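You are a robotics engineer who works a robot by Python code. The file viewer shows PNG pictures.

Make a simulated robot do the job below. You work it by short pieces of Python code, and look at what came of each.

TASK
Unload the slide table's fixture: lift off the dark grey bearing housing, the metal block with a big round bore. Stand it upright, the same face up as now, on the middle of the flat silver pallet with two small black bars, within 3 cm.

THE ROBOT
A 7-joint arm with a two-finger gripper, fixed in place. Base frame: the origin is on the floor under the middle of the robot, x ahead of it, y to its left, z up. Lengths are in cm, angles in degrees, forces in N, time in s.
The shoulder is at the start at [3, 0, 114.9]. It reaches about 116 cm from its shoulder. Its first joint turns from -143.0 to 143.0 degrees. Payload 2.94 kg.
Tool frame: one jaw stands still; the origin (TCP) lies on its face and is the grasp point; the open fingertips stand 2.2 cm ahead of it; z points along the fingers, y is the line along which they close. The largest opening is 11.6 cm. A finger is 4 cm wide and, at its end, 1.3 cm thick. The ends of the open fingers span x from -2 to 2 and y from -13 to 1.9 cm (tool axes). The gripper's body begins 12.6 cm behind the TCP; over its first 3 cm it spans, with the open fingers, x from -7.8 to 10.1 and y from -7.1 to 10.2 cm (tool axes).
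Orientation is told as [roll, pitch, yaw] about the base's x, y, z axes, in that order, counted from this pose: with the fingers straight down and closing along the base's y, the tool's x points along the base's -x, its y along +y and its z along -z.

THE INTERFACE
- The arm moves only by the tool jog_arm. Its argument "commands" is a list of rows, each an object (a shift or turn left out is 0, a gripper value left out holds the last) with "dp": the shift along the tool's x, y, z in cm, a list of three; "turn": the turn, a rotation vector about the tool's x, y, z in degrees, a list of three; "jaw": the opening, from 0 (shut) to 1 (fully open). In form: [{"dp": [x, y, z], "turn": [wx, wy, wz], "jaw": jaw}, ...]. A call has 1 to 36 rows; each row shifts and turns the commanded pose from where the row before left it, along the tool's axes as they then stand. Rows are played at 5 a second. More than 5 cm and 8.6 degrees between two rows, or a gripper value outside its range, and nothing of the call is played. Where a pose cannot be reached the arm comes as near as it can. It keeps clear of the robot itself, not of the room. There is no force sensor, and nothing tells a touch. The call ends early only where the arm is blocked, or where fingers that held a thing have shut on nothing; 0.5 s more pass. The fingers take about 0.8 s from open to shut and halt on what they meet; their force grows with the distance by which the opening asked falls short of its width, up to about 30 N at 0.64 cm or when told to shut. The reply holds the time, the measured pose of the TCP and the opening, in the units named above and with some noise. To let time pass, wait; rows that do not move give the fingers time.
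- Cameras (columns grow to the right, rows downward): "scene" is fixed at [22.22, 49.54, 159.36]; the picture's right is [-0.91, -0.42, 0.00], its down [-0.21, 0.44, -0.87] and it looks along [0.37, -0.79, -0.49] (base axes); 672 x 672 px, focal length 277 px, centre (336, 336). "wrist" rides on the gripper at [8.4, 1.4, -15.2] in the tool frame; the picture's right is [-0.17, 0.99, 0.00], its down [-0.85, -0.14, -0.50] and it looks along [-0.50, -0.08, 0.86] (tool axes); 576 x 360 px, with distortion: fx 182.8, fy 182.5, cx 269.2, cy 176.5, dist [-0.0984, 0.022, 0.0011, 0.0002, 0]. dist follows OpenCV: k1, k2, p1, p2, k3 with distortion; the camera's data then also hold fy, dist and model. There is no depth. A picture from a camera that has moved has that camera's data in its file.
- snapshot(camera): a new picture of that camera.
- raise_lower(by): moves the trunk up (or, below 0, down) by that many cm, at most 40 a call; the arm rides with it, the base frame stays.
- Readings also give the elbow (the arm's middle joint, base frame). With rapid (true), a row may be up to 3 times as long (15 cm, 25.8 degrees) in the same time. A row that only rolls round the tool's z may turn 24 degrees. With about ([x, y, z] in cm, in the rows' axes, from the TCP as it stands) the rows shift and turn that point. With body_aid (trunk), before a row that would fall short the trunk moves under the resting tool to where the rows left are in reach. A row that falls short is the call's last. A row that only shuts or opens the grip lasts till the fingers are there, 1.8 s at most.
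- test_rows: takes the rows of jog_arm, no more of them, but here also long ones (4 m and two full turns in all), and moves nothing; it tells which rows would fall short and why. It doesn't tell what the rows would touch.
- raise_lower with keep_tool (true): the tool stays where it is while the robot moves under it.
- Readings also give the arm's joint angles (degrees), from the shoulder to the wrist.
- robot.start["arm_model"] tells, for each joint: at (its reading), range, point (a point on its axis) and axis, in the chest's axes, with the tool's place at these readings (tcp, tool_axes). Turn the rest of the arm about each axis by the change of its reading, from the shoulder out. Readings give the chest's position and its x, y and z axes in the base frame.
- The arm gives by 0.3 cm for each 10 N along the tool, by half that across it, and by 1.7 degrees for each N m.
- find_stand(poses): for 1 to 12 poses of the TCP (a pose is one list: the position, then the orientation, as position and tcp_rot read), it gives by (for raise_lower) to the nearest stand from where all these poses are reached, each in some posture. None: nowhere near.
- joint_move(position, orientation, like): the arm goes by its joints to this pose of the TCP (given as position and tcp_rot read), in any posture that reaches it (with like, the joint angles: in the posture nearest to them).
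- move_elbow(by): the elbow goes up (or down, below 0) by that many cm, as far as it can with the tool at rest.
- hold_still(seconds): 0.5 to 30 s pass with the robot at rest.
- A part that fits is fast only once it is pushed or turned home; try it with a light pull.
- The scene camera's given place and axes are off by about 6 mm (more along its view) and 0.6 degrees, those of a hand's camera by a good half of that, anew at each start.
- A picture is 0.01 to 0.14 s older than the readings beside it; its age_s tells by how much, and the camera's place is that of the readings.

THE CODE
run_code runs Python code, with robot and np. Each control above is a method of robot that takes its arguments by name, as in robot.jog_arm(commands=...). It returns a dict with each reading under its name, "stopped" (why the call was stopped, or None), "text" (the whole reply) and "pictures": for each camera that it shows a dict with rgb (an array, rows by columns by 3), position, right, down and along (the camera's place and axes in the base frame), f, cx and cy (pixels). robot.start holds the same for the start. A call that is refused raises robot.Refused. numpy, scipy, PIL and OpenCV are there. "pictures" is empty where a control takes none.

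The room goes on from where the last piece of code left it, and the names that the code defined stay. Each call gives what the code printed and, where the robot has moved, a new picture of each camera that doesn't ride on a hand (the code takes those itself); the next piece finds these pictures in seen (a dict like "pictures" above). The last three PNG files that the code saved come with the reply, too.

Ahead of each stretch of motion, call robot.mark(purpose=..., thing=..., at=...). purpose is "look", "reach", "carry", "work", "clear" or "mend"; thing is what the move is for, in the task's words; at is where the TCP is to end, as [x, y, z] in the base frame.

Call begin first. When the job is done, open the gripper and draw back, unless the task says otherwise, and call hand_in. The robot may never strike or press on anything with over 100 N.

Request:
begin()

```text
The code runs in /workdir/runs/start0.
clock: 0.0
position: [43.82, -19.2, 116.49]
tcp_rot: [0.0, -0.1, 0.0]
finger_gap: 11.6
joint angles: [18.9, 6.6, 7.8, 25.6, -17.3, 19.4, -15.0]
elbow: [26.78, -14.57, 161.5]
trunk travel left (down, up): [-32.7, 16.3]
chest position: [0.17, -0.02, 123.29]
chest axes: [[1.0, -0.0002, -0.0014], [0.0002, 1.0, 0.0008], [0.0014, -0.0008, 1.0]]
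at 0 s; pictures: scene
```

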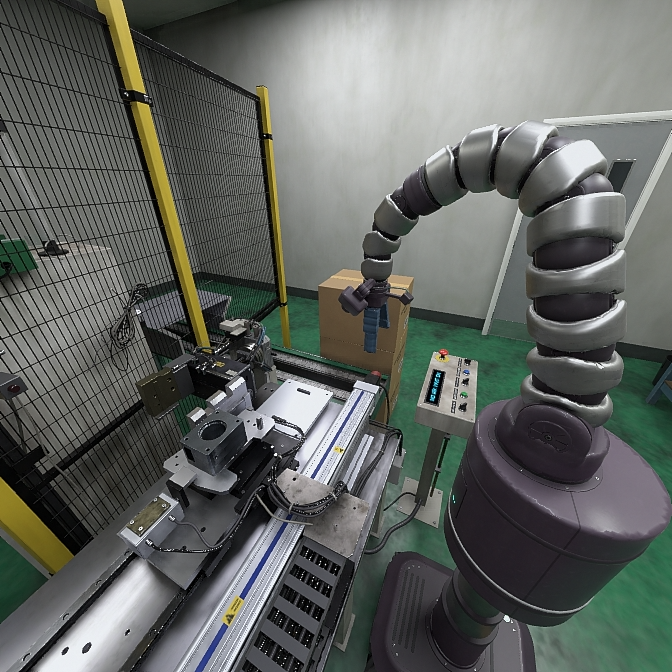

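```python
from PIL import Image
import cv2
print(robot.start.keys())
print(robot.start['text'])
print(robot.start['arm_model'])
s=robot.snapshot(camera='scene'); S=s['pictures']['scene']
w=robot.snapshot(camera='wrist'); W=w['pictures']['wrist']
print({k:v for k,v in S.items() if k!='rgb'})
print({k:v for k,v in W.items() if k!='rgb'})
def crop(p,box,k,name):
    im=Image.fromarray(p['rgb'] if isinstance(p,dict) else p).crop(box); im=im.resize((im.width*k,im.height*k),Image.BICUBIC); im.save(name)
crop(S,(140,340,380,540),5,'a.png')
crop(W,(0,0,576,360),2,'b.png')
```

```text
dict_keys(['stopped', 'text', 'clock', 'position', 'tcp_rot', 'finger_gap', 'joint angles', 'elbow', 'trunk travel left (down, up)', 'chest position', 'chest axes', 'pictures', 'arm_model'])
clock: 0.0
position: [43.82, -19.2, 116.49]
tcp_rot: [0.0, -0.1, 0.0]
finger_gap: 11.6
joint angles: [18.9, 6.6, 7.8, 25.6, -17.3, 19.4, -15.0]
elbow: [26.78, -14.57, 161.5]
trunk travel left (down, up): [-32.7, 16.3]
chest position: [0.17, -0.02, 123.29]
chest axes: [[1.0, -0.0002, -0.0014], [0.0002, 1.0, 0.0008], [0.0014, -0.0008, 1.0]]
{'at': [18.95, 6.6, 7.81, 25.6, -17.33, 19.41, -15.04], 'range': [[-141.0, 141.0], [-24.0, 37.0], [-36.0, 36.0], [-17.0, 37.0], [-164.0, 164.0], [-39.0, 39.0], [-172.0, 172.0]], 'point': [[2.84, 0.09, -8.4], [5.03, -0.65, 13.52], [9.06, -3.02, 26.29], [26.46, -14.34, 38.3], [32.06, -15.85, 34.73], [43.41, -18.9, 19.81], [43.43, -18.91, 13.81]], 'axis': [[0.0014, -0.0008, -1.0], [0.9742, 2.8374, -0.0009], [1.7806, -0.6116, -0.675], [1.595, 3.5255, 1.0132], [0.8222, -0.2213, -0.5244], [0.779, 2.8971, -0.0009], [0.0021, -0.0009, -1.0]], 'slides': [False, False, False, False, False, False, False], 'tcp': [43.47, -18.93, -6.49], 'tool_axes': [[-1.0, 0.0001, -0.0021], [0.0001, 1.0,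 -0.0009], [0.0021, -0.0009, -1.0]]}
{'position': array([ 22.22,  49.54, 159.36]), 'right': array([-0.9064, -0.4224,  0.    ]), 'down': array([-0.2069,  0.444 , -0.8718]), 'along': array([ 0.3682, -0.7903, -0.4898]), 'f': 276.9, 'cx': 336.0, 'cy': 336.0, 'age_s': 0.089}
{'position': array([ 35.47, -17.75, 131.65]), 'right': array([ 0.1654,  0.9862, -0.0012]), 'down': array([ 0.8526, -0.1424,  0.5028]), 'along': array([ 0.4956, -0.0842, -0.8645]), 'f': 182.8, 'cx': 269.2, 'cy': 176.5, 'fy': 182.5, 'dist': array([-0.0984,  0.022 ,  0.0011,  0.0002,  0.    ]), 'model': 'radial', 'age_s': 0.042}
at 0 s; pictures: a.png, b.png
```

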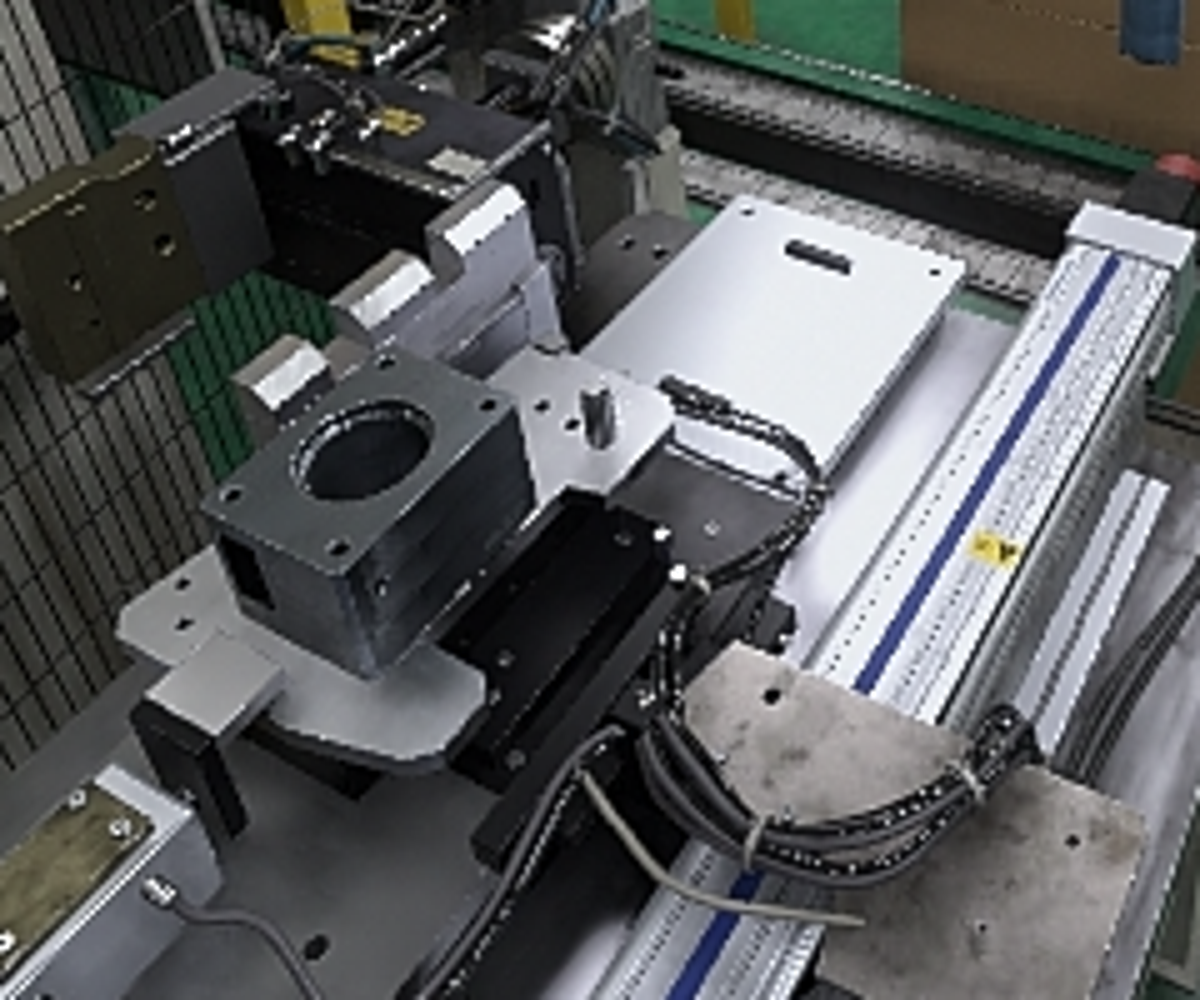

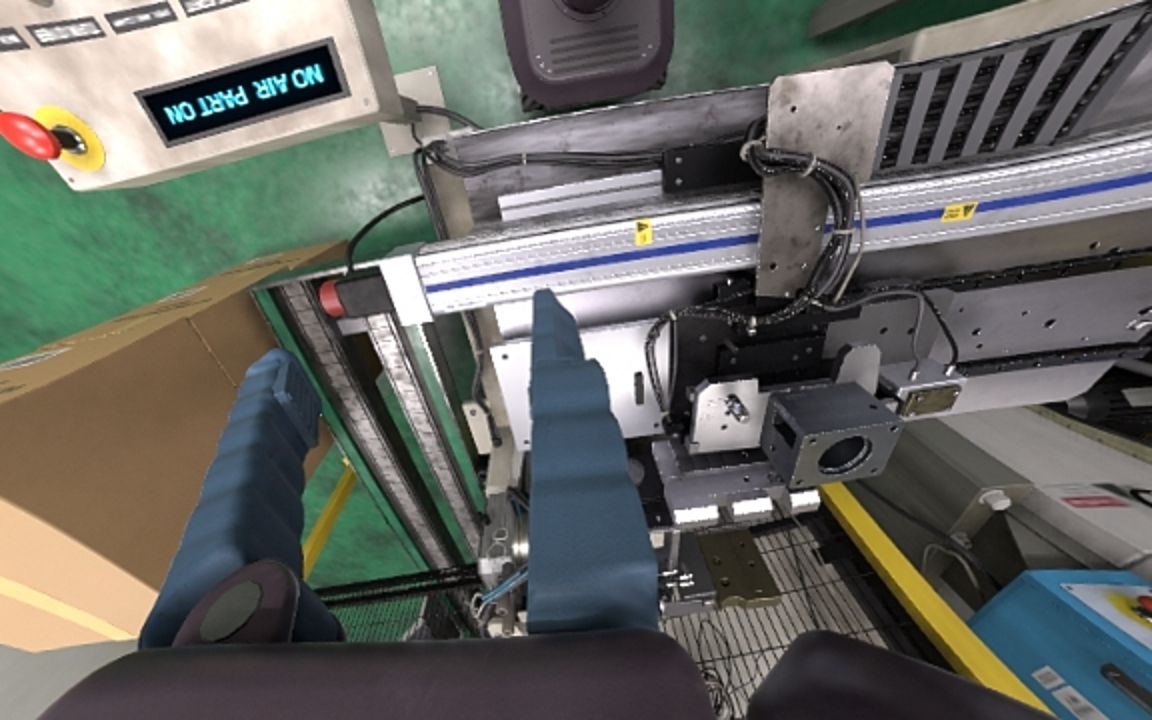

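```python
def avg(cam,n=8):
    ps=[robot.snapshot(camera=cam)['pictures'][cam] for _ in range(n)]
    p=dict(ps[0]); p['rgb']=np.mean([q['rgb'].astype(float) for q in ps],0).round().astype(np.uint8)
    for k in ['position','right','down','along']: p[k]=np.mean([q[k] for q in ps],0)
    return p
S=avg('scene',4); W=avg('wrist',4)
crop(S,(170,400,270,490),12,'a.png')
crop(W,(365,170,465,260),12,'b.png')
crop(W,(230,140,390,250),8,'c.png')
```

```text
at 0 s; pictures: a.png, b.png, c.png
```

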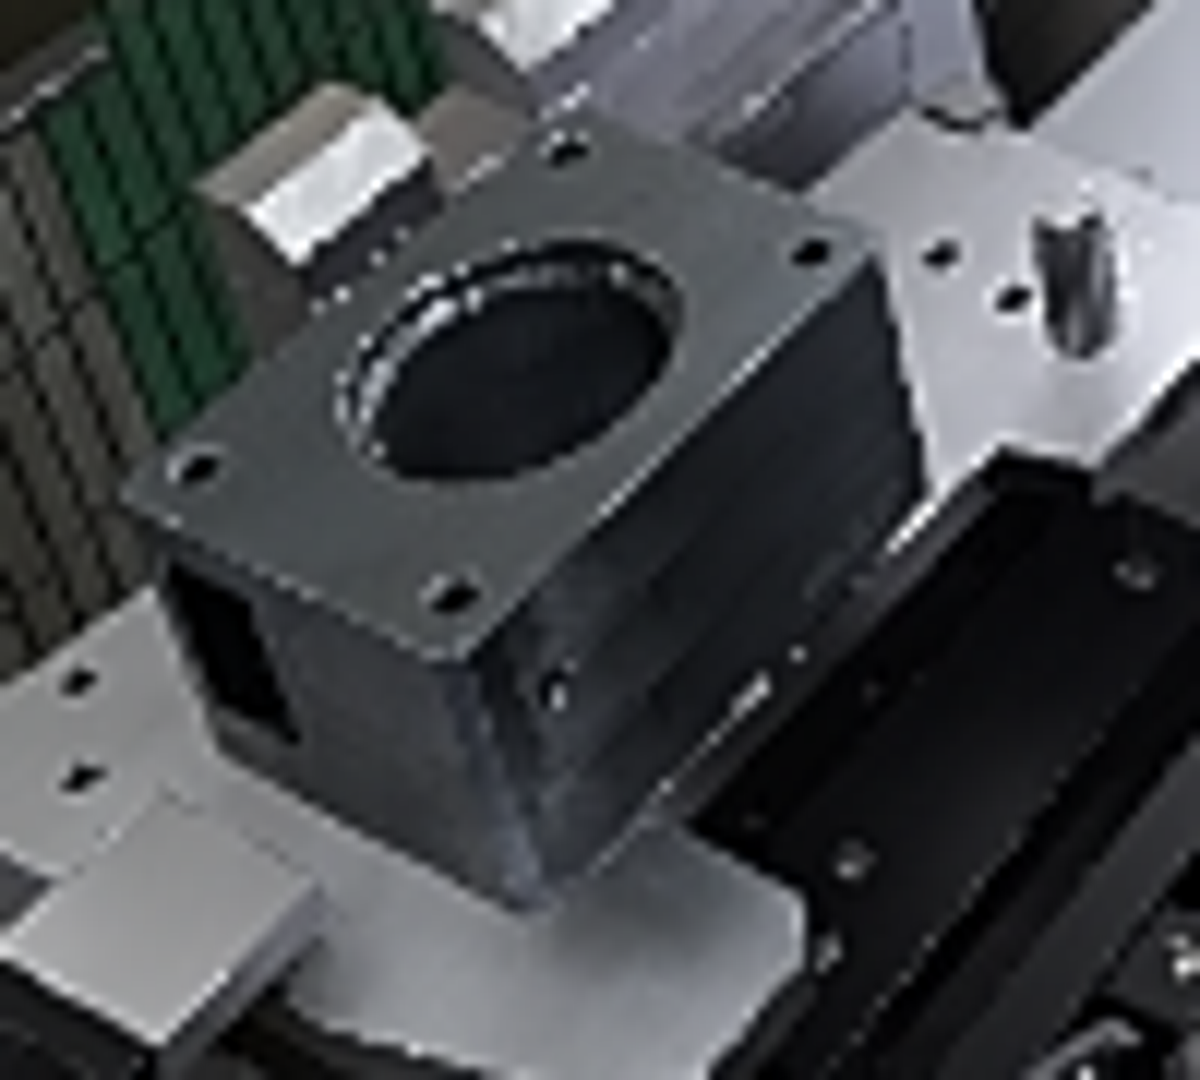

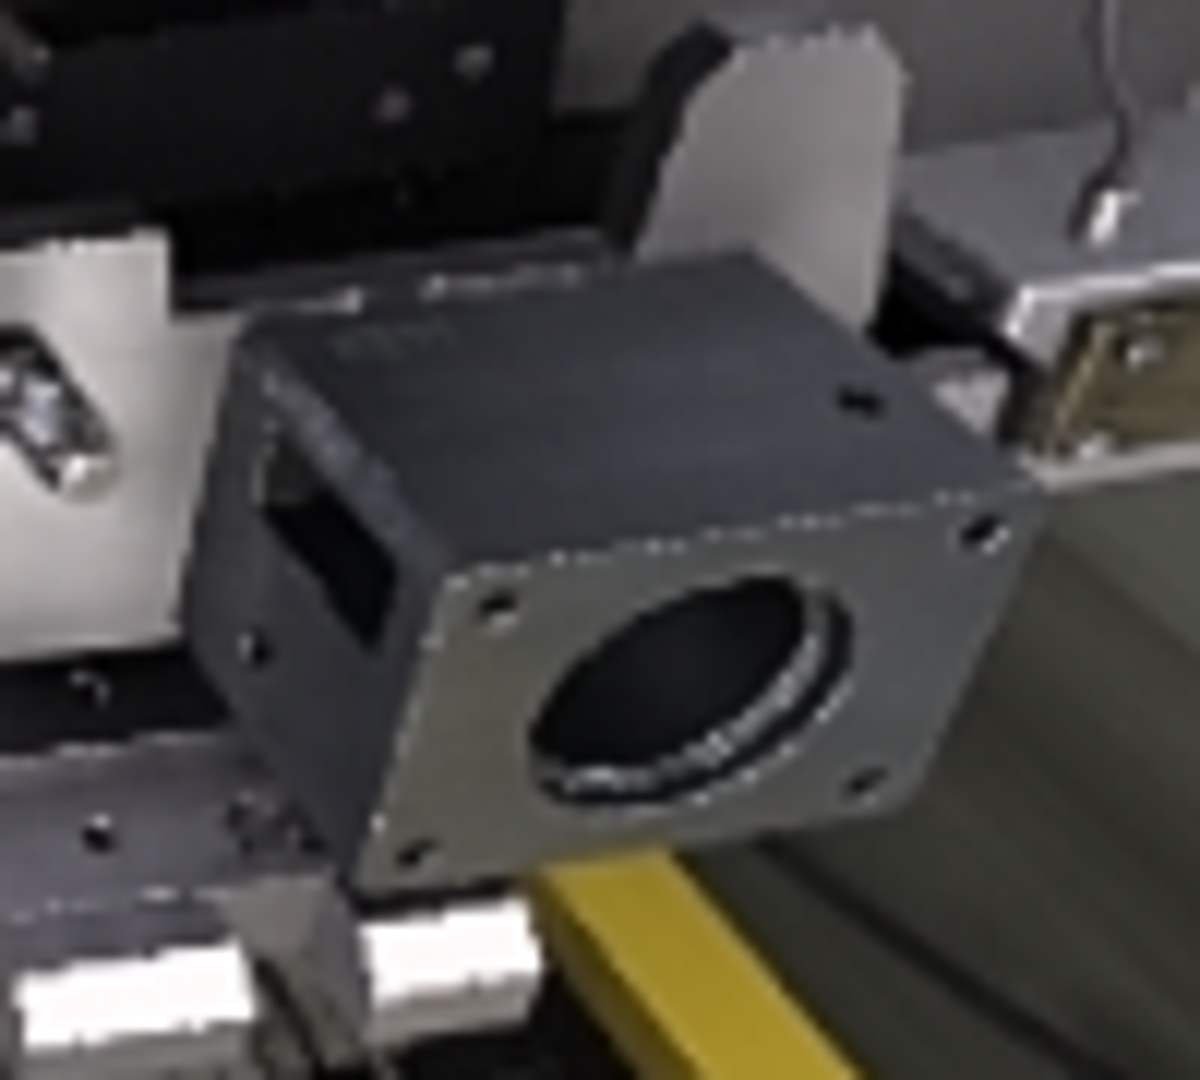

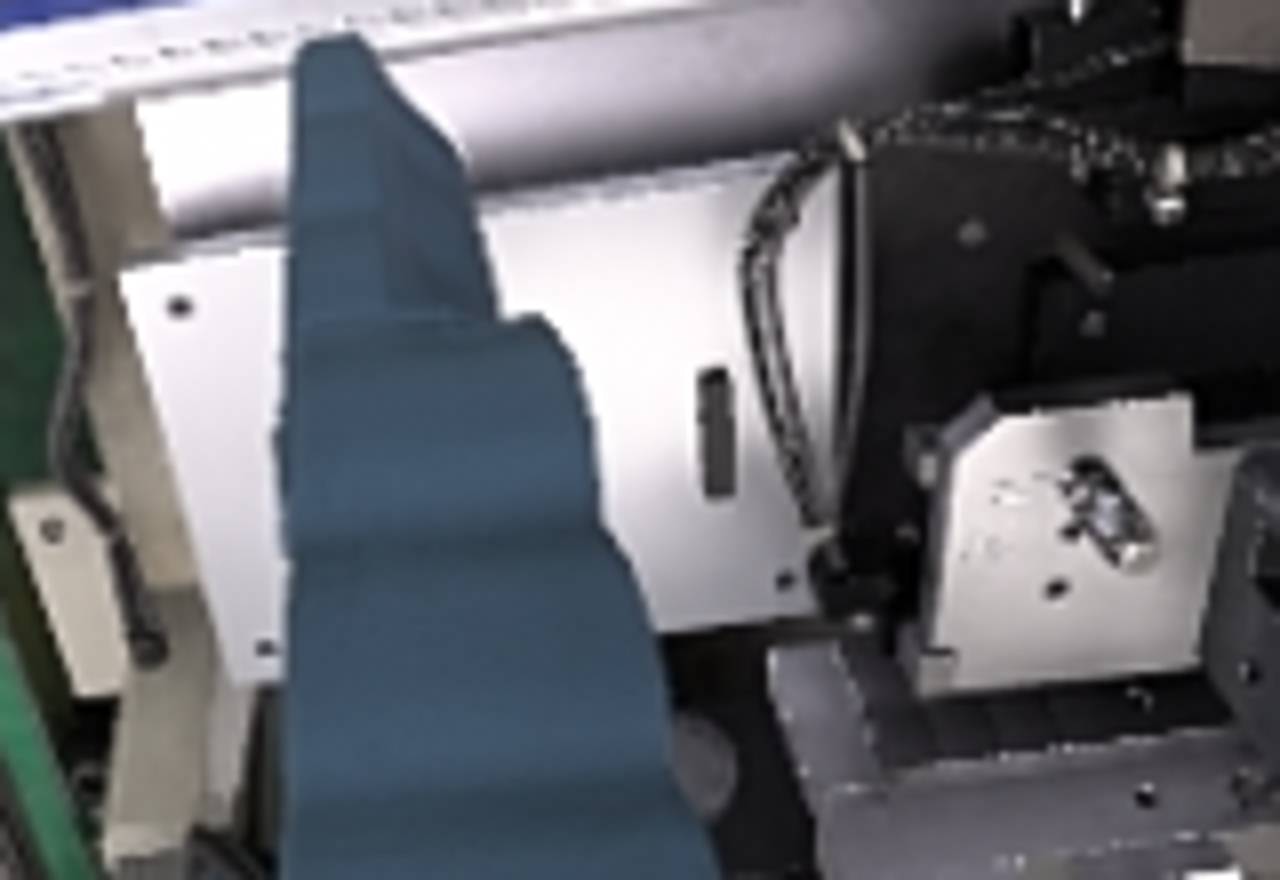

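```python
def ray(p,uv):
    u,v=uv
    if 'dist' in p:
        K=np.array([[p['f'],0,p['cx']],[0,p['fy'],p['cy']],[0,0,1]])
        x,y=cv2.undistortPointsIter(np.array([[[u,v]]],float),K,np.array(p['dist']),None,None,(3,100,1e-9))[0,0]
    else: x,y=(u-p['cx'])/p['f'],(v-p['cy'])/p['f']
    d=p['along']+x*p['right']+y*p['down']; return np.array(p['position']),d/np.linalg.norm(d)
def proj(p,X):
    d=np.array(X,float)-p['position']; x,y=d@p['right']/(d@p['along']),d@p['down']/(d@p['along'])
    if 'dist' in p:
        k1,k2,p1,p2,k3=p['dist']; r=x*x+y*y; c=1+k1*r+k2*r*r+k3*r**3
        x,y=x*c+2*p1*x*y+p2*(r+2*x*x),y*c+p1*(r+2*y*y)+2*p2*x*y
        return np.array([p['cx']+p['f']*x,p['cy']+p['fy']*y])
    return np.array([p['cx']+p['f']*x,p['cy']+p['f']*y])
def tri(*obs):
    A=np.zeros((3,3));b=np.zeros(3);R=[]
    for p,uv in obs:
        o,d=ray(p,uv);M=np.eye(3)-np.outer(d,d);A+=M;b+=M@o;R.append((o,M))
    X=np.linalg.solve(A,b);return X.round(2),[round(float(np.linalg.norm(M@(X-o))),2) for o,M in R]
def onz(p,uv,z):
    o,d=ray(p,uv);return (o+d*(z-o[2])/d[2]).round(2)
def px(o,k,x,y): return (o[0]+x/k-0.5,o[1]+y/k-0.5)
a=lambda x,y:px((170,400),12,x,y); b=lambda x,y:px((365,170),12,x,y); c=lambda x,y:px((230,140),8,x,y); a0=lambda x,y:px((140,340),5,x,y)
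H={'near -y':(a(812,252),b(497,604)),'near +y':(a(453,597),b(980,533)),'far +y':(a(198,467),b(862,783)),'far -y':(a(567,152),b(412,853))}
for k,(u,v) in H.items(): print(k,tri((S,u),(W,v)))
print('side hole',tri((S,a(553,690)),(W,b(860,402))))
print('bottom near +y',tri((S,a(545,900)),(W,b(752,255))))
print('bottom near -y',tri((S,a(925,497)),(W,b(262,322))))
print('pin top',tri((S,a(1068,212)),(W,b(88,472))))
print('pallet hole near -y',tri((S,a0(935,272)),(W,c(180,306))))
print('pallet hole far -y',tri((S,a0(748,211)),(W,c(266,648))))
crop(S,(245,365,345,455),12,'a.png')
```

```text
near -y (array([ 71.14,  10.27, 100.39]), [0.09, 0.09])
near +y (array([ 71.33,  20.8 , 100.3 ]), [0.07, 0.07])
far +y (array([ 78.94,  20.73, 100.31]), [0.13, 0.13])
far -y (array([ 78.91,  10.23, 100.29]), [0.09, 0.09])
side hole (array([70.08, 20.14, 97.29]), [0.03, 0.03])
bottom near +y (array([70.2 , 21.67, 92.01]), [0.09, 0.09])
bottom near -y (array([70.01,  9.65, 91.96]), [0.06, 0.06])
pin top (array([69.87,  3.52, 96.06]), [0.01, 0.01])
pallet hole near -y (array([ 62.58, -27.72,  83.39]), [0.11, 0.11])
pallet hole far -y (array([ 80.57, -27.71,  83.53]), [0.01, 0.01])
at 0 s; pictures: a.png
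```

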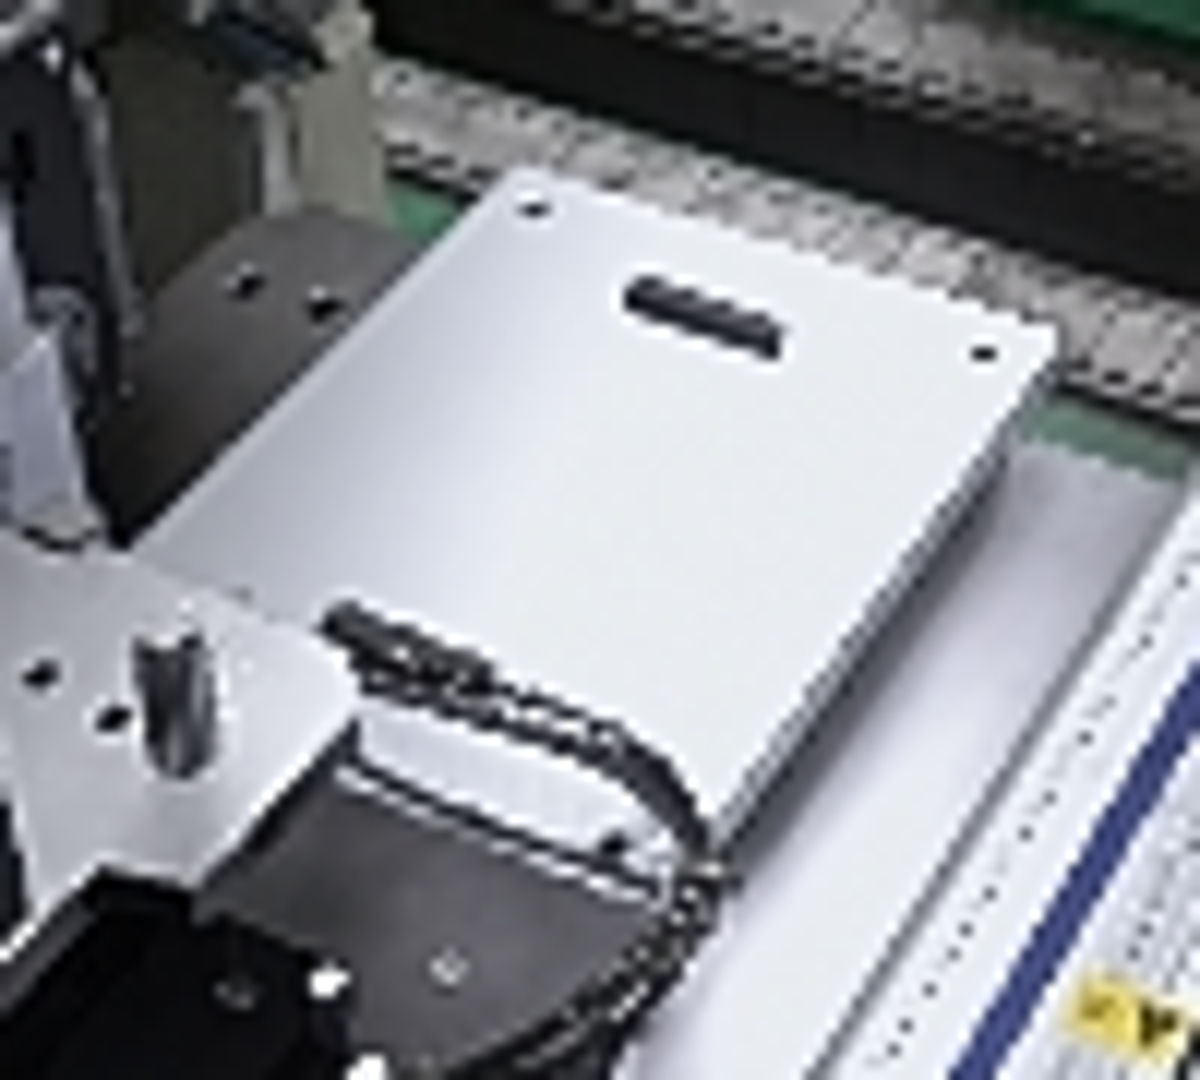

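```python
d=lambda x,y:px((245,365),12,x,y)
z=83.45
print('holes S',[onz(S,d(*q),z) for q in [(533,209),(984,353),(612,845)]])
print('holes W',[onz(W,c(*q),z) for q in [(180,306),(266,648),(785,580)]])
print('corners S',[onz(S,d(*q),z) for q in [(515,168),(1058,330)]])
print('bar S',[onz(S,d(*q),z+.4) for q in [(635,290),(778,342),(335,618),(488,675)]])
print('bar W',[onz(W,c(*q),z+.4) for q in [(713,370),(720,495)]])
print('top S',[onz(S,a(*q),100.3) for q in [(120,495),(450,665),(885,245),(572,108)]])
print('top W',[onz(W,b(*q),100.3) for q in [(448,578),(1045,482),(905,808),(355,895)]])
print('bore S',[onz(S,a(*q),100.3) for q in [(338,410),(683,300),(460,480),(570,240)]])
crop(S,(130,300,290,440),8,'a.png')
crop(W,(270,210,430,330),8,'b.png')
```

```text
holes S [array([ 80.62, -27.62,  83.45]), array([ 62.43, -27.59,  83.45]), array([62.66, -4.45, 83.45])]
holes W [array([ 62.67, -27.72,  83.45]), array([ 80.67, -27.73,  83.45]), array([80.6 , -4.71, 83.45])]
corners S [array([ 82.53, -29.34,  83.45]), array([ 60.65, -29.71,  83.45])]
bar S [array([ 74.64, -24.98,  83.85]), array([ 68.81, -24.72,  83.85]), array([74.81, -7.99, 83.85]), array([69.25, -8.03, 83.85])]
bar W [array([68.74, -7.66, 83.85]), array([75.04, -7.54, 83.85])]
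top S [array([ 80.03,  21.9 , 100.3 ]), array([ 70.17,  22.01, 100.3 ]), array([ 69.93,   9.26, 100.3 ]), array([ 80.04,   9.01, 100.3 ])]
top W [array([ 70.14,   9.05, 100.3 ]), array([ 70.02,  21.72, 100.3 ]), array([ 79.89,  22.04, 100.3 ]), array([ 79.95,   9.12, 100.3 ])]
bore S [array([ 77.63,  18.23, 100.3 ]), array([ 73.01,  12.55, 100.3 ]), array([ 73.66,  18.49, 100.3 ]), array([ 76.78,  12.28, 100.3 ])]
at 0 s; pictures: a.png, b.png
```

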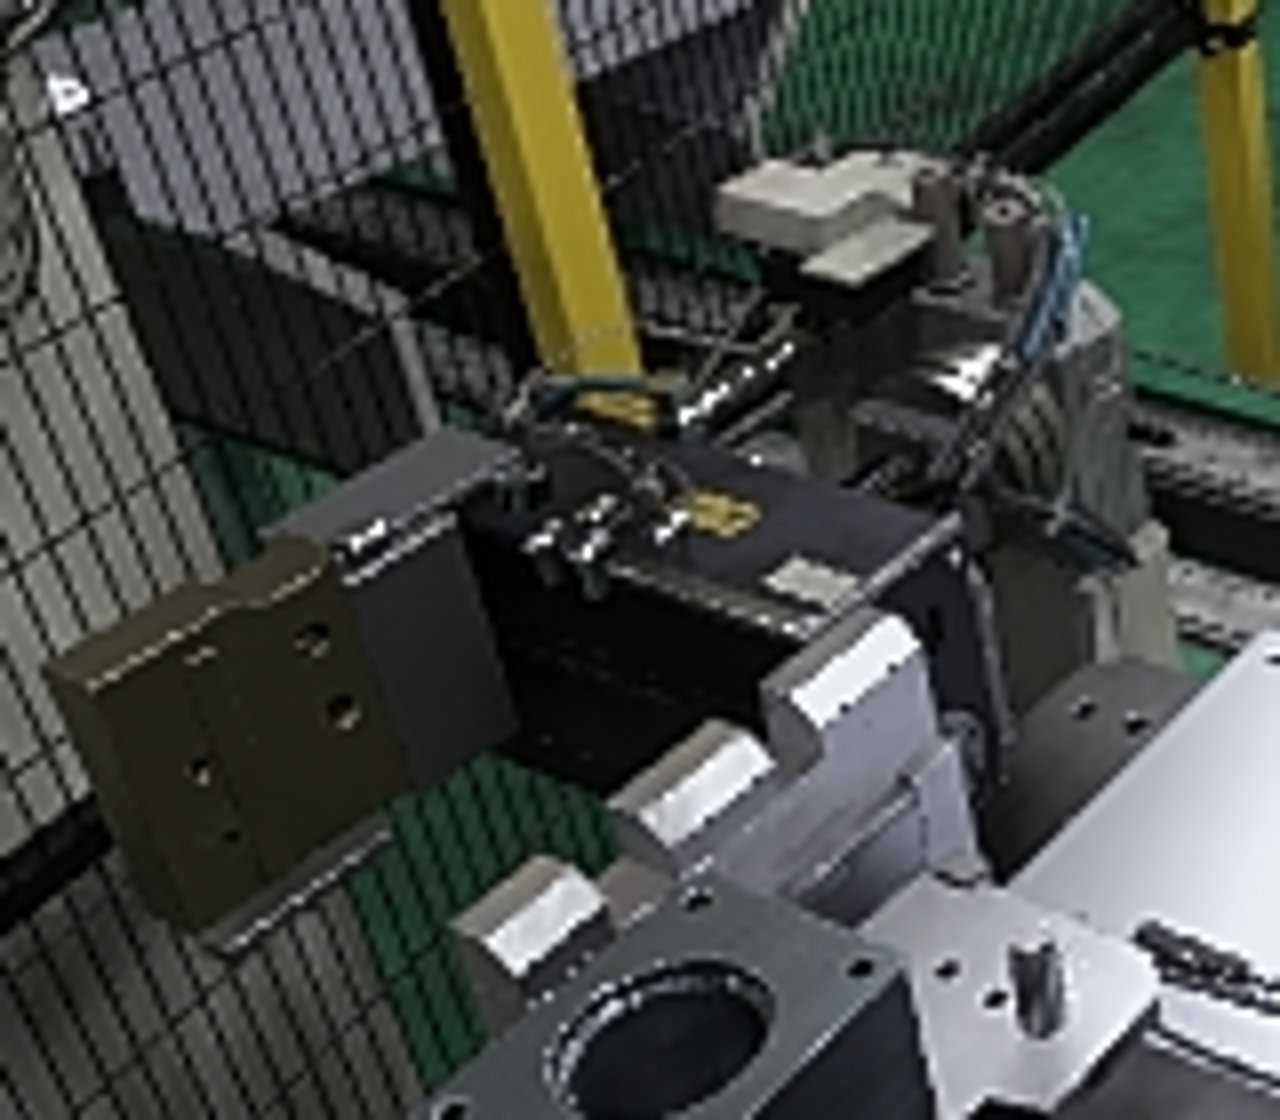

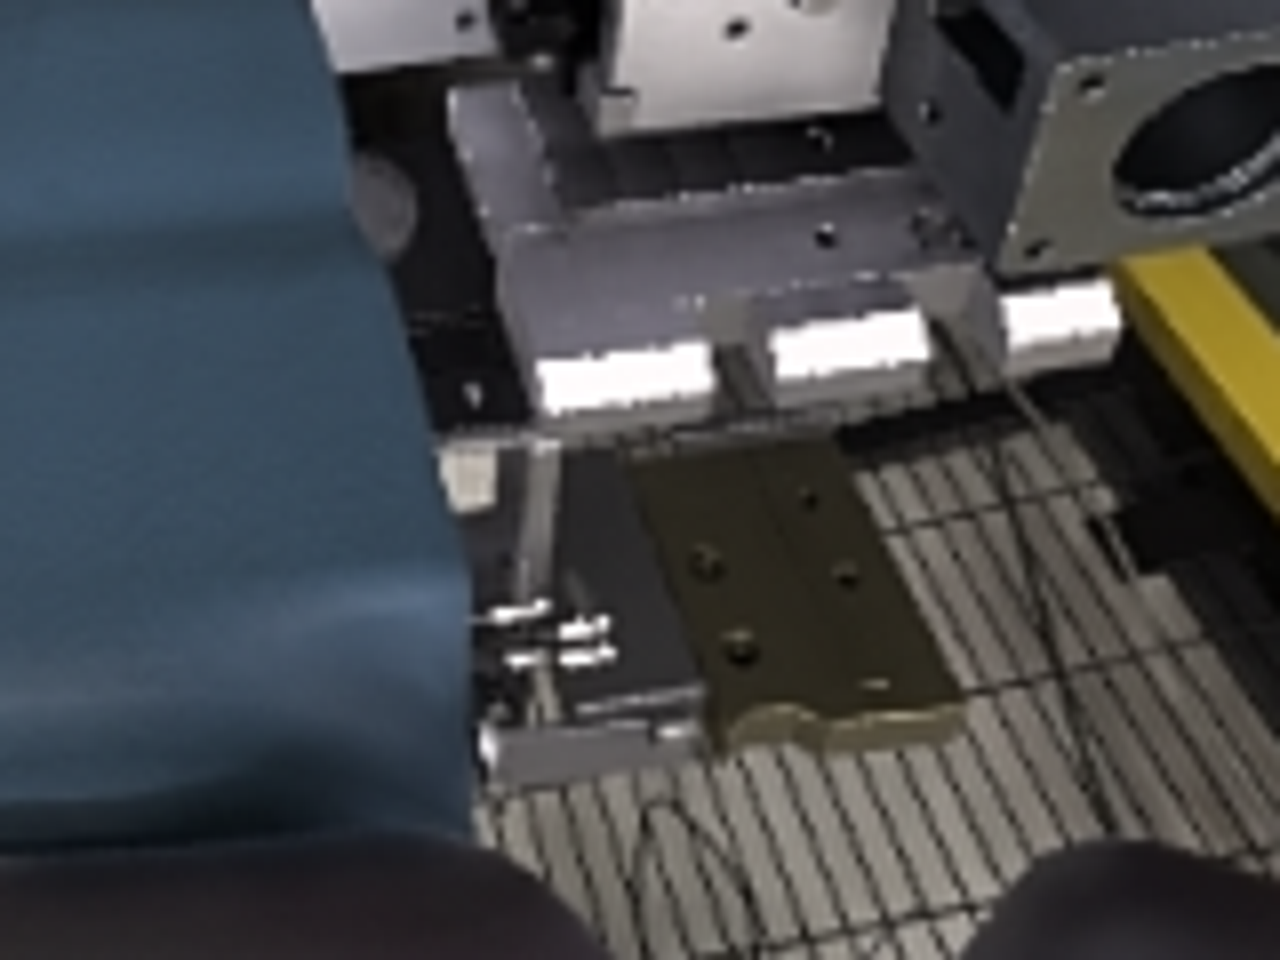

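```python
e=lambda x,y:px((130,300),8,x,y); f=lambda x,y:px((270,210),8,x,y)
P={'tooth3 +y low':(e(517,977),f(1112,282)),'tooth3 +y up':(e(482,940),f(1120,326)),'tooth3 -y low':(e(607,905),f(1002,298)),'tooth3 -y up':(e(575,868),f(1010,345)),
'tooth2 +y low':(e(670,843),f(920,310)),'tooth2 -y up':(e(745,730),f(778,380)),'tooth1 +y low':(e(820,728),f(708,342)),'tooth1 -y up':(e(893,613),f(545,415)),
'olive hole':(e(315,640),f(740,650)),'olive hole2':(e(343,712),f(706,565)),'olive corner':(e(92,688),f(962,705)),'label':(e(812,582),f(465,478))}
for k,(u,v) in P.items(): print(k,tri((S,u),(W,v)))
crop(S,(320,240,440,370),8,'a.png')
crop(W,(220,220,320,330),8,'b.png')
```

```text
tooth3 +y low (array([83.28, 14.85, 98.96]), [0.05, 0.05])
tooth3 +y up (array([ 84.59,  14.83, 100.04]), [0.19, 0.19])
tooth3 -y low (array([83.29, 10.82, 98.88]), [0.02, 0.02])
tooth3 -y up (array([ 84.58,  10.75, 100.04]), [0.11, 0.11])
tooth2 +y low (array([83.22,  7.68, 99.11]), [0.19, 0.19])
tooth2 -y up (array([ 84.55,   2.25, 100.1 ]), [0.12, 0.12])
tooth1 +y low (array([ 8.306e+01, -5.000e-02,  9.908e+01]), [0.03, 0.03])
tooth1 -y up (array([ 84.42,  -6.2 , 100.23]), [0.05, 0.05])
olive hole (array([107.84,   4.38,  98.4 ]), [0.14, 0.14])
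olive hole2 (array([107.79,   4.35,  94.34]), [0.16, 0.16])
olive corner (array([108.21,  12.88, 101.87]), [0.2, 0.2])
label (array([91.56, -8.41, 98.04]), [0.13, 0.13])
at 0 s; pictures: a.png, b.png
```

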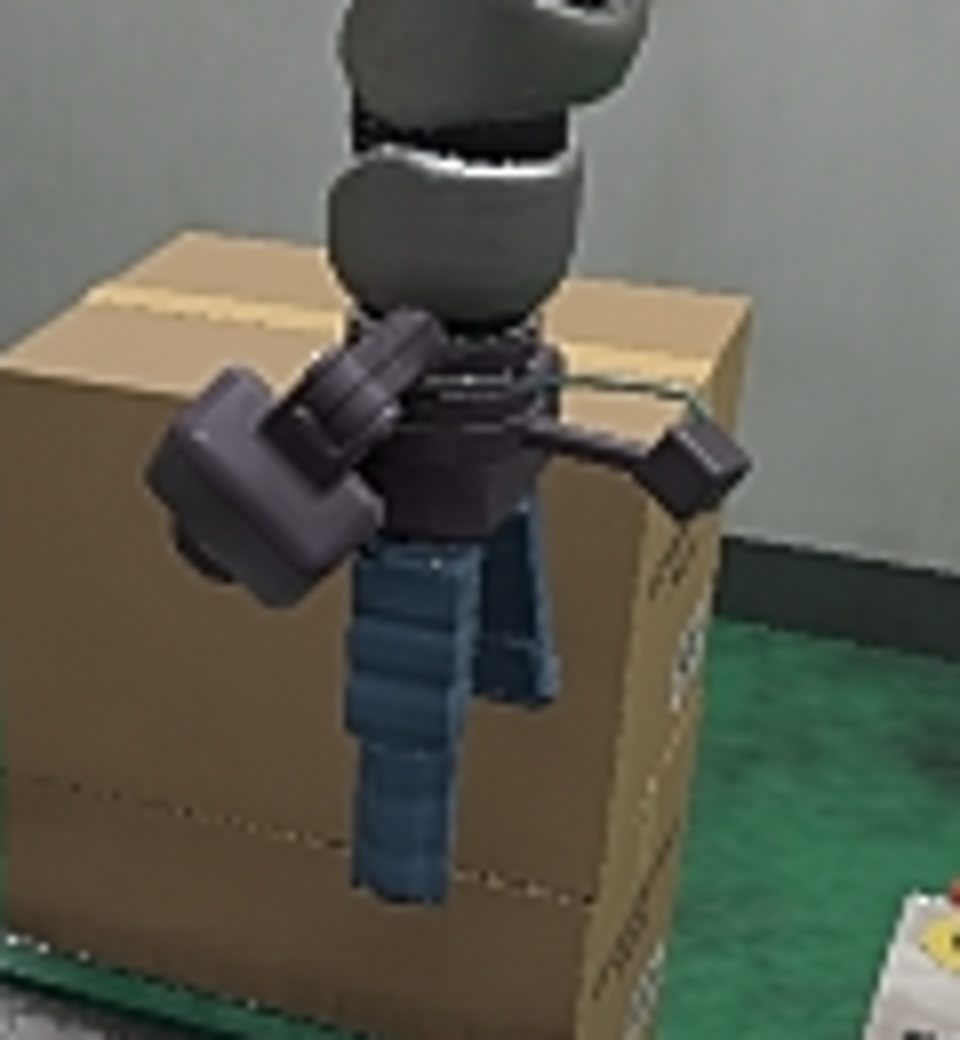

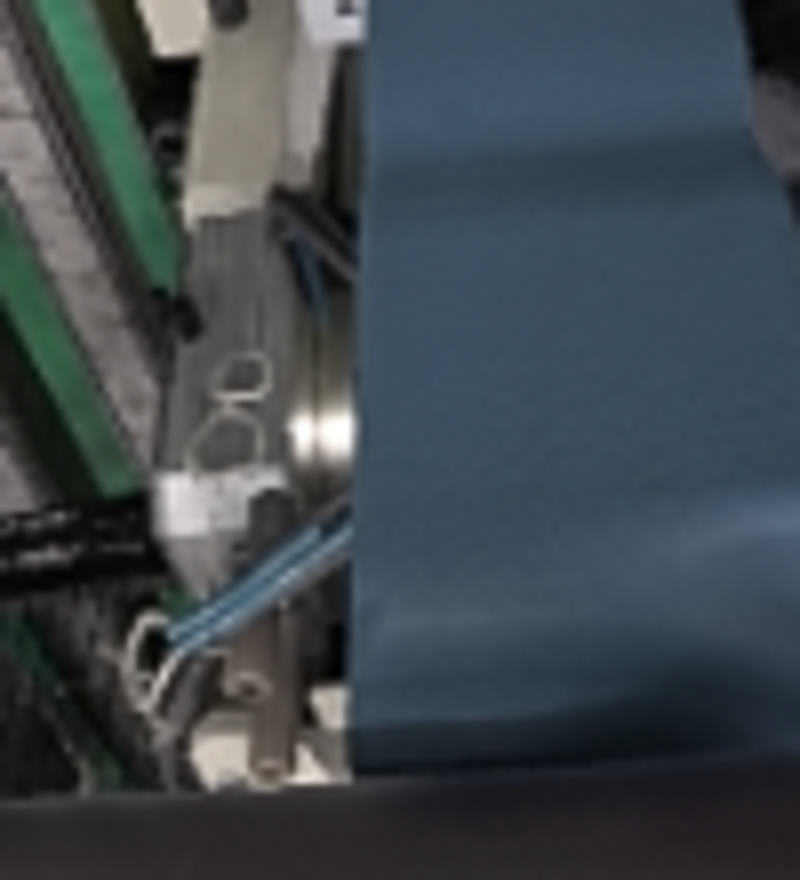

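```python
from scipy.spatial.transform import Rotation as Rot
R0=np.diag([-1.,1,-1])
def Rof(rpy): return Rot.from_euler('xyz',rpy,degrees=True).as_matrix()@R0
p0=np.array(robot.start['position']);Rs=Rof(robot.start['tcp_rot'])
def projN(p,X):
    d=X-p['position']; zz=d@p['along']; x,y=d@p['right']/zz,d@p['down']/zz
    if 'dist' in p:
        k1,k2,p1,p2,k3=p['dist']; r=x*x+y*y; c=1+k1*r+k2*r*r+k3*r**3
        x,y=x*c+2*p1*x*y+p2*(r+2*x*x),y*c+p1*(r+2*y*y)+2*p2*x*y
    return p['cx']+p['f']*x,p['cy']+p.get('fy',p['f'])*y
def profile(p,pos,R,xp,name,k=45):
    ys=np.arange(-16,8,1/k); zs=np.arange(-16,5,1/k); Y,Z=np.meshgrid(ys,zs)
    X=np.stack([np.full_like(Y,xp),Y,Z],-1)@R.T+pos
    u,v=projN(p,X); im=cv2.remap(p['rgb'],u.astype('f4'),v.astype('f4'),cv2.INTER_CUBIC).copy()
    for y in range(-16,8,2):
        cv2.line(im,((y+16)*k,0),((y+16)*k,im.shape[0]),(255,255,0),1); cv2.putText(im,str(y),((y+16)*k+2,15),0,.5,(255,0,0),2)
    for z in range(-16,5,2):
        cv2.line(im,(0,(z+16)*k),(im.shape[1],(z+16)*k),(255,255,0),1); cv2.putText(im,str(z),(2,(z+16)*k-2),0,.5,(255,0,0),2)
    Image.fromarray(im).save(name)
profile(W,p0,Rs,2,'a.png')
crop(W,(50,130,350,350),4,'b.png')
crop(S,(352,295,402,360),16,'c.png')
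for t in [(2,0,2.2),(-2,0,2.2),(2,1.3,2.2),(-2,1.3,2.2),(2,-11.6,2.2),(2,-11.6,-2),(2,-11.6,-4),(-2,-11.6,-4)]:
    X=p0+Rs@t; print(t,((proj(S,X)+.5-(352,295))*16).round(),((proj(W,X)+.5-(50,130))*4).round())
```

```text
(2, 0, 2.2) [349. 914.] [865.  64.]
(-2, 0, 2.2) [150. 866.] [890. 199.]
(2, 1.3, 2.2) [327. 948.] [916.  56.]
(-2, 1.3, 2.2) [126. 899.] [936. 192.]
(2, -11.6, 2.2) [524. 643.] [446. 135.]
(2, -11.6, -2) [542. 464.] [354. 217.]
(2, -11.6, -4) [551. 376.] [295. 270.]
(-2, -11.6, -4) [362. 340.] [391. 410.]
at 0 s; pictures: a.png, b.png, c.png
```

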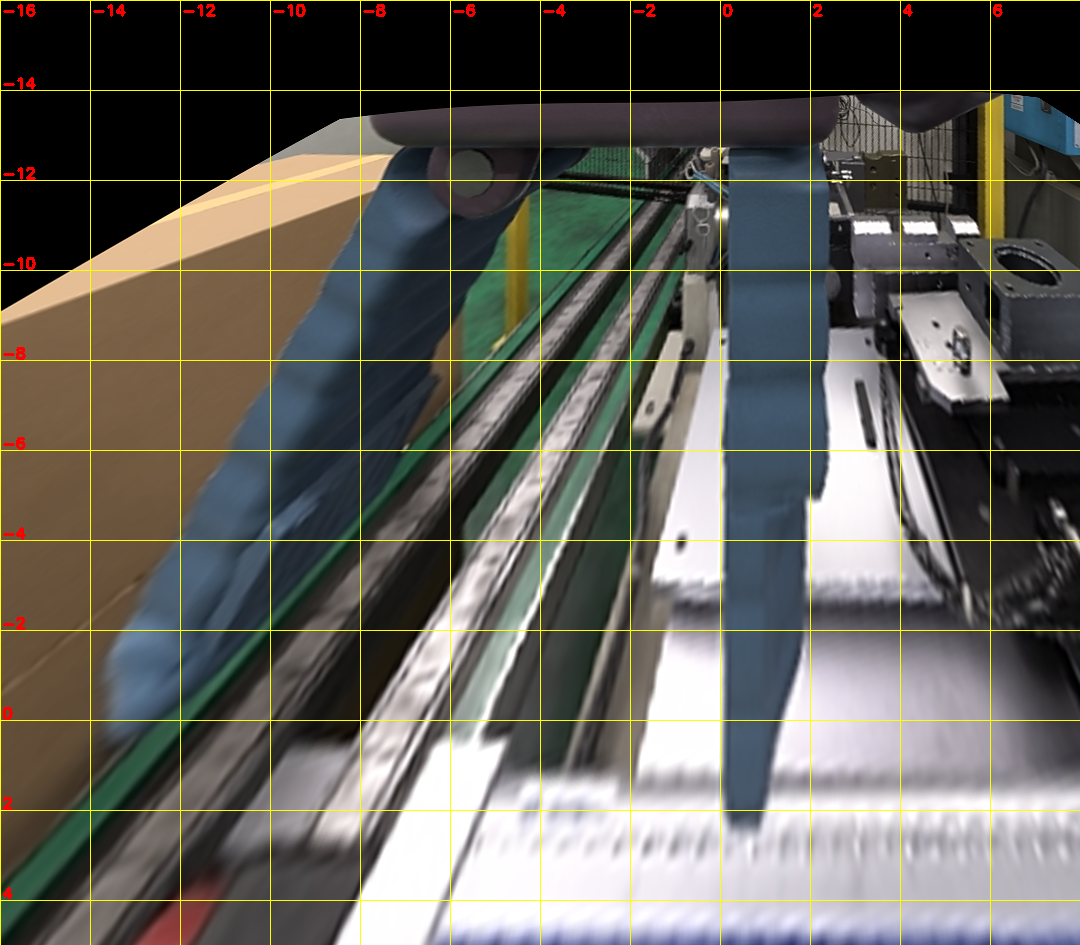

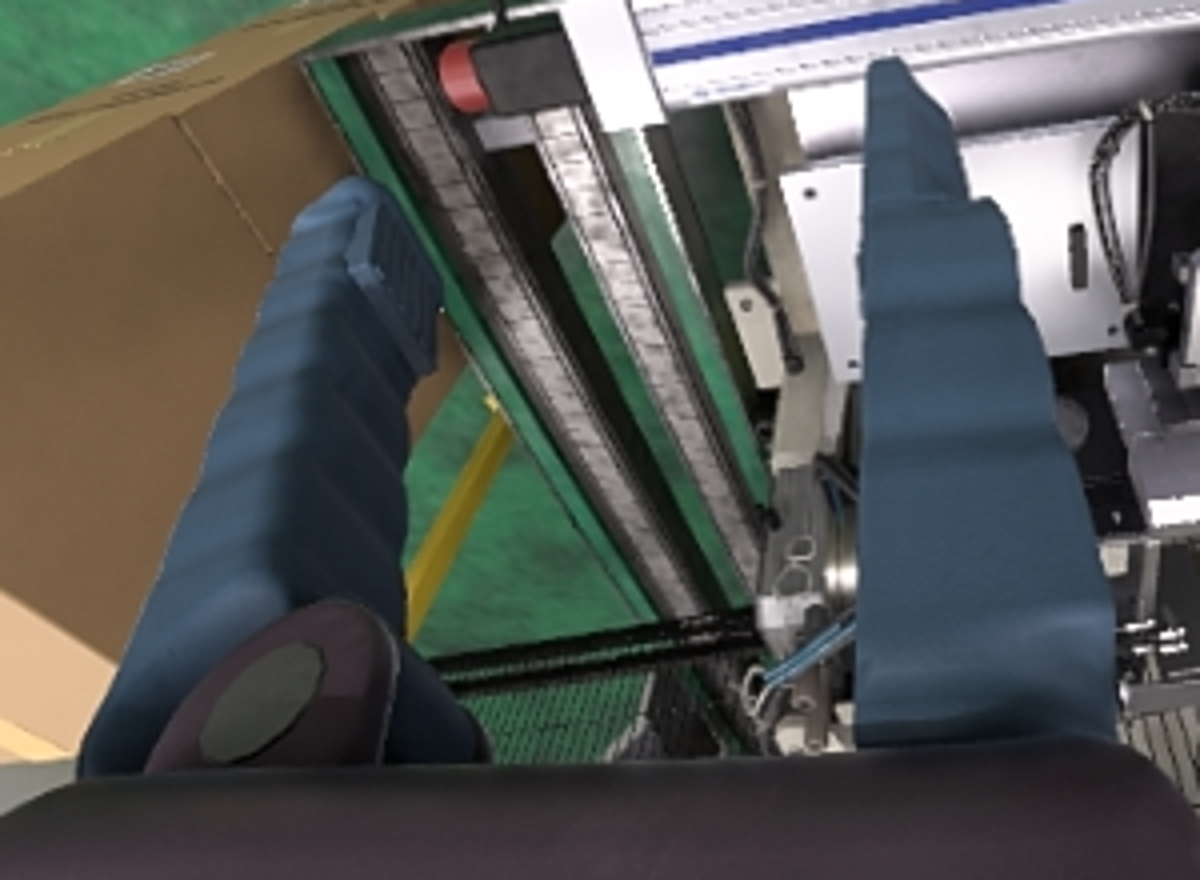

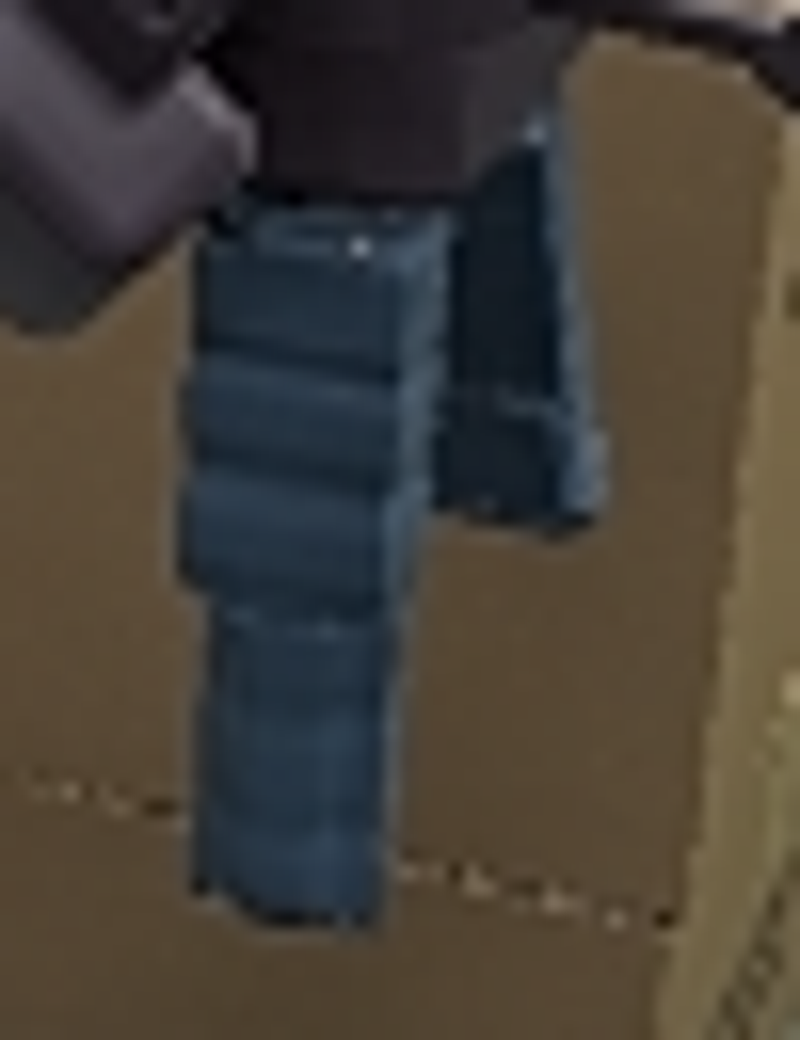

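```python
S=avg('scene',12); W=avg('wrist',12)
def gam(p,g=.5,s=1.6): return (np.clip(p['rgb']/255*s,0,1)**g*255).astype(np.uint8)
crop(gam(S),(175,405,255,480),12,'a.png')
crop(gam(W),(375,185,460,250),12,'b.png')
crop(gam(W,.8),(110,165,180,235),12,'c.png')
for poses in ([[80.3,15.5,97.8,0,0,-90],[80.3,15.5,110,0,0,-90],[76.6,-16.2,89.2,0,0,-90],[76.6,-16.2,108,0,0,-90]],[[75,13,97,0,0,0],[75,13,110,0,0,0],[71.6,-18.6,88.4,0,0,0]]):
    print(robot.find_stand(poses=poses)['text'])
```

```text
by: None
by: None
at 0 s; pictures: scene, a.png, b.png, c.png
```

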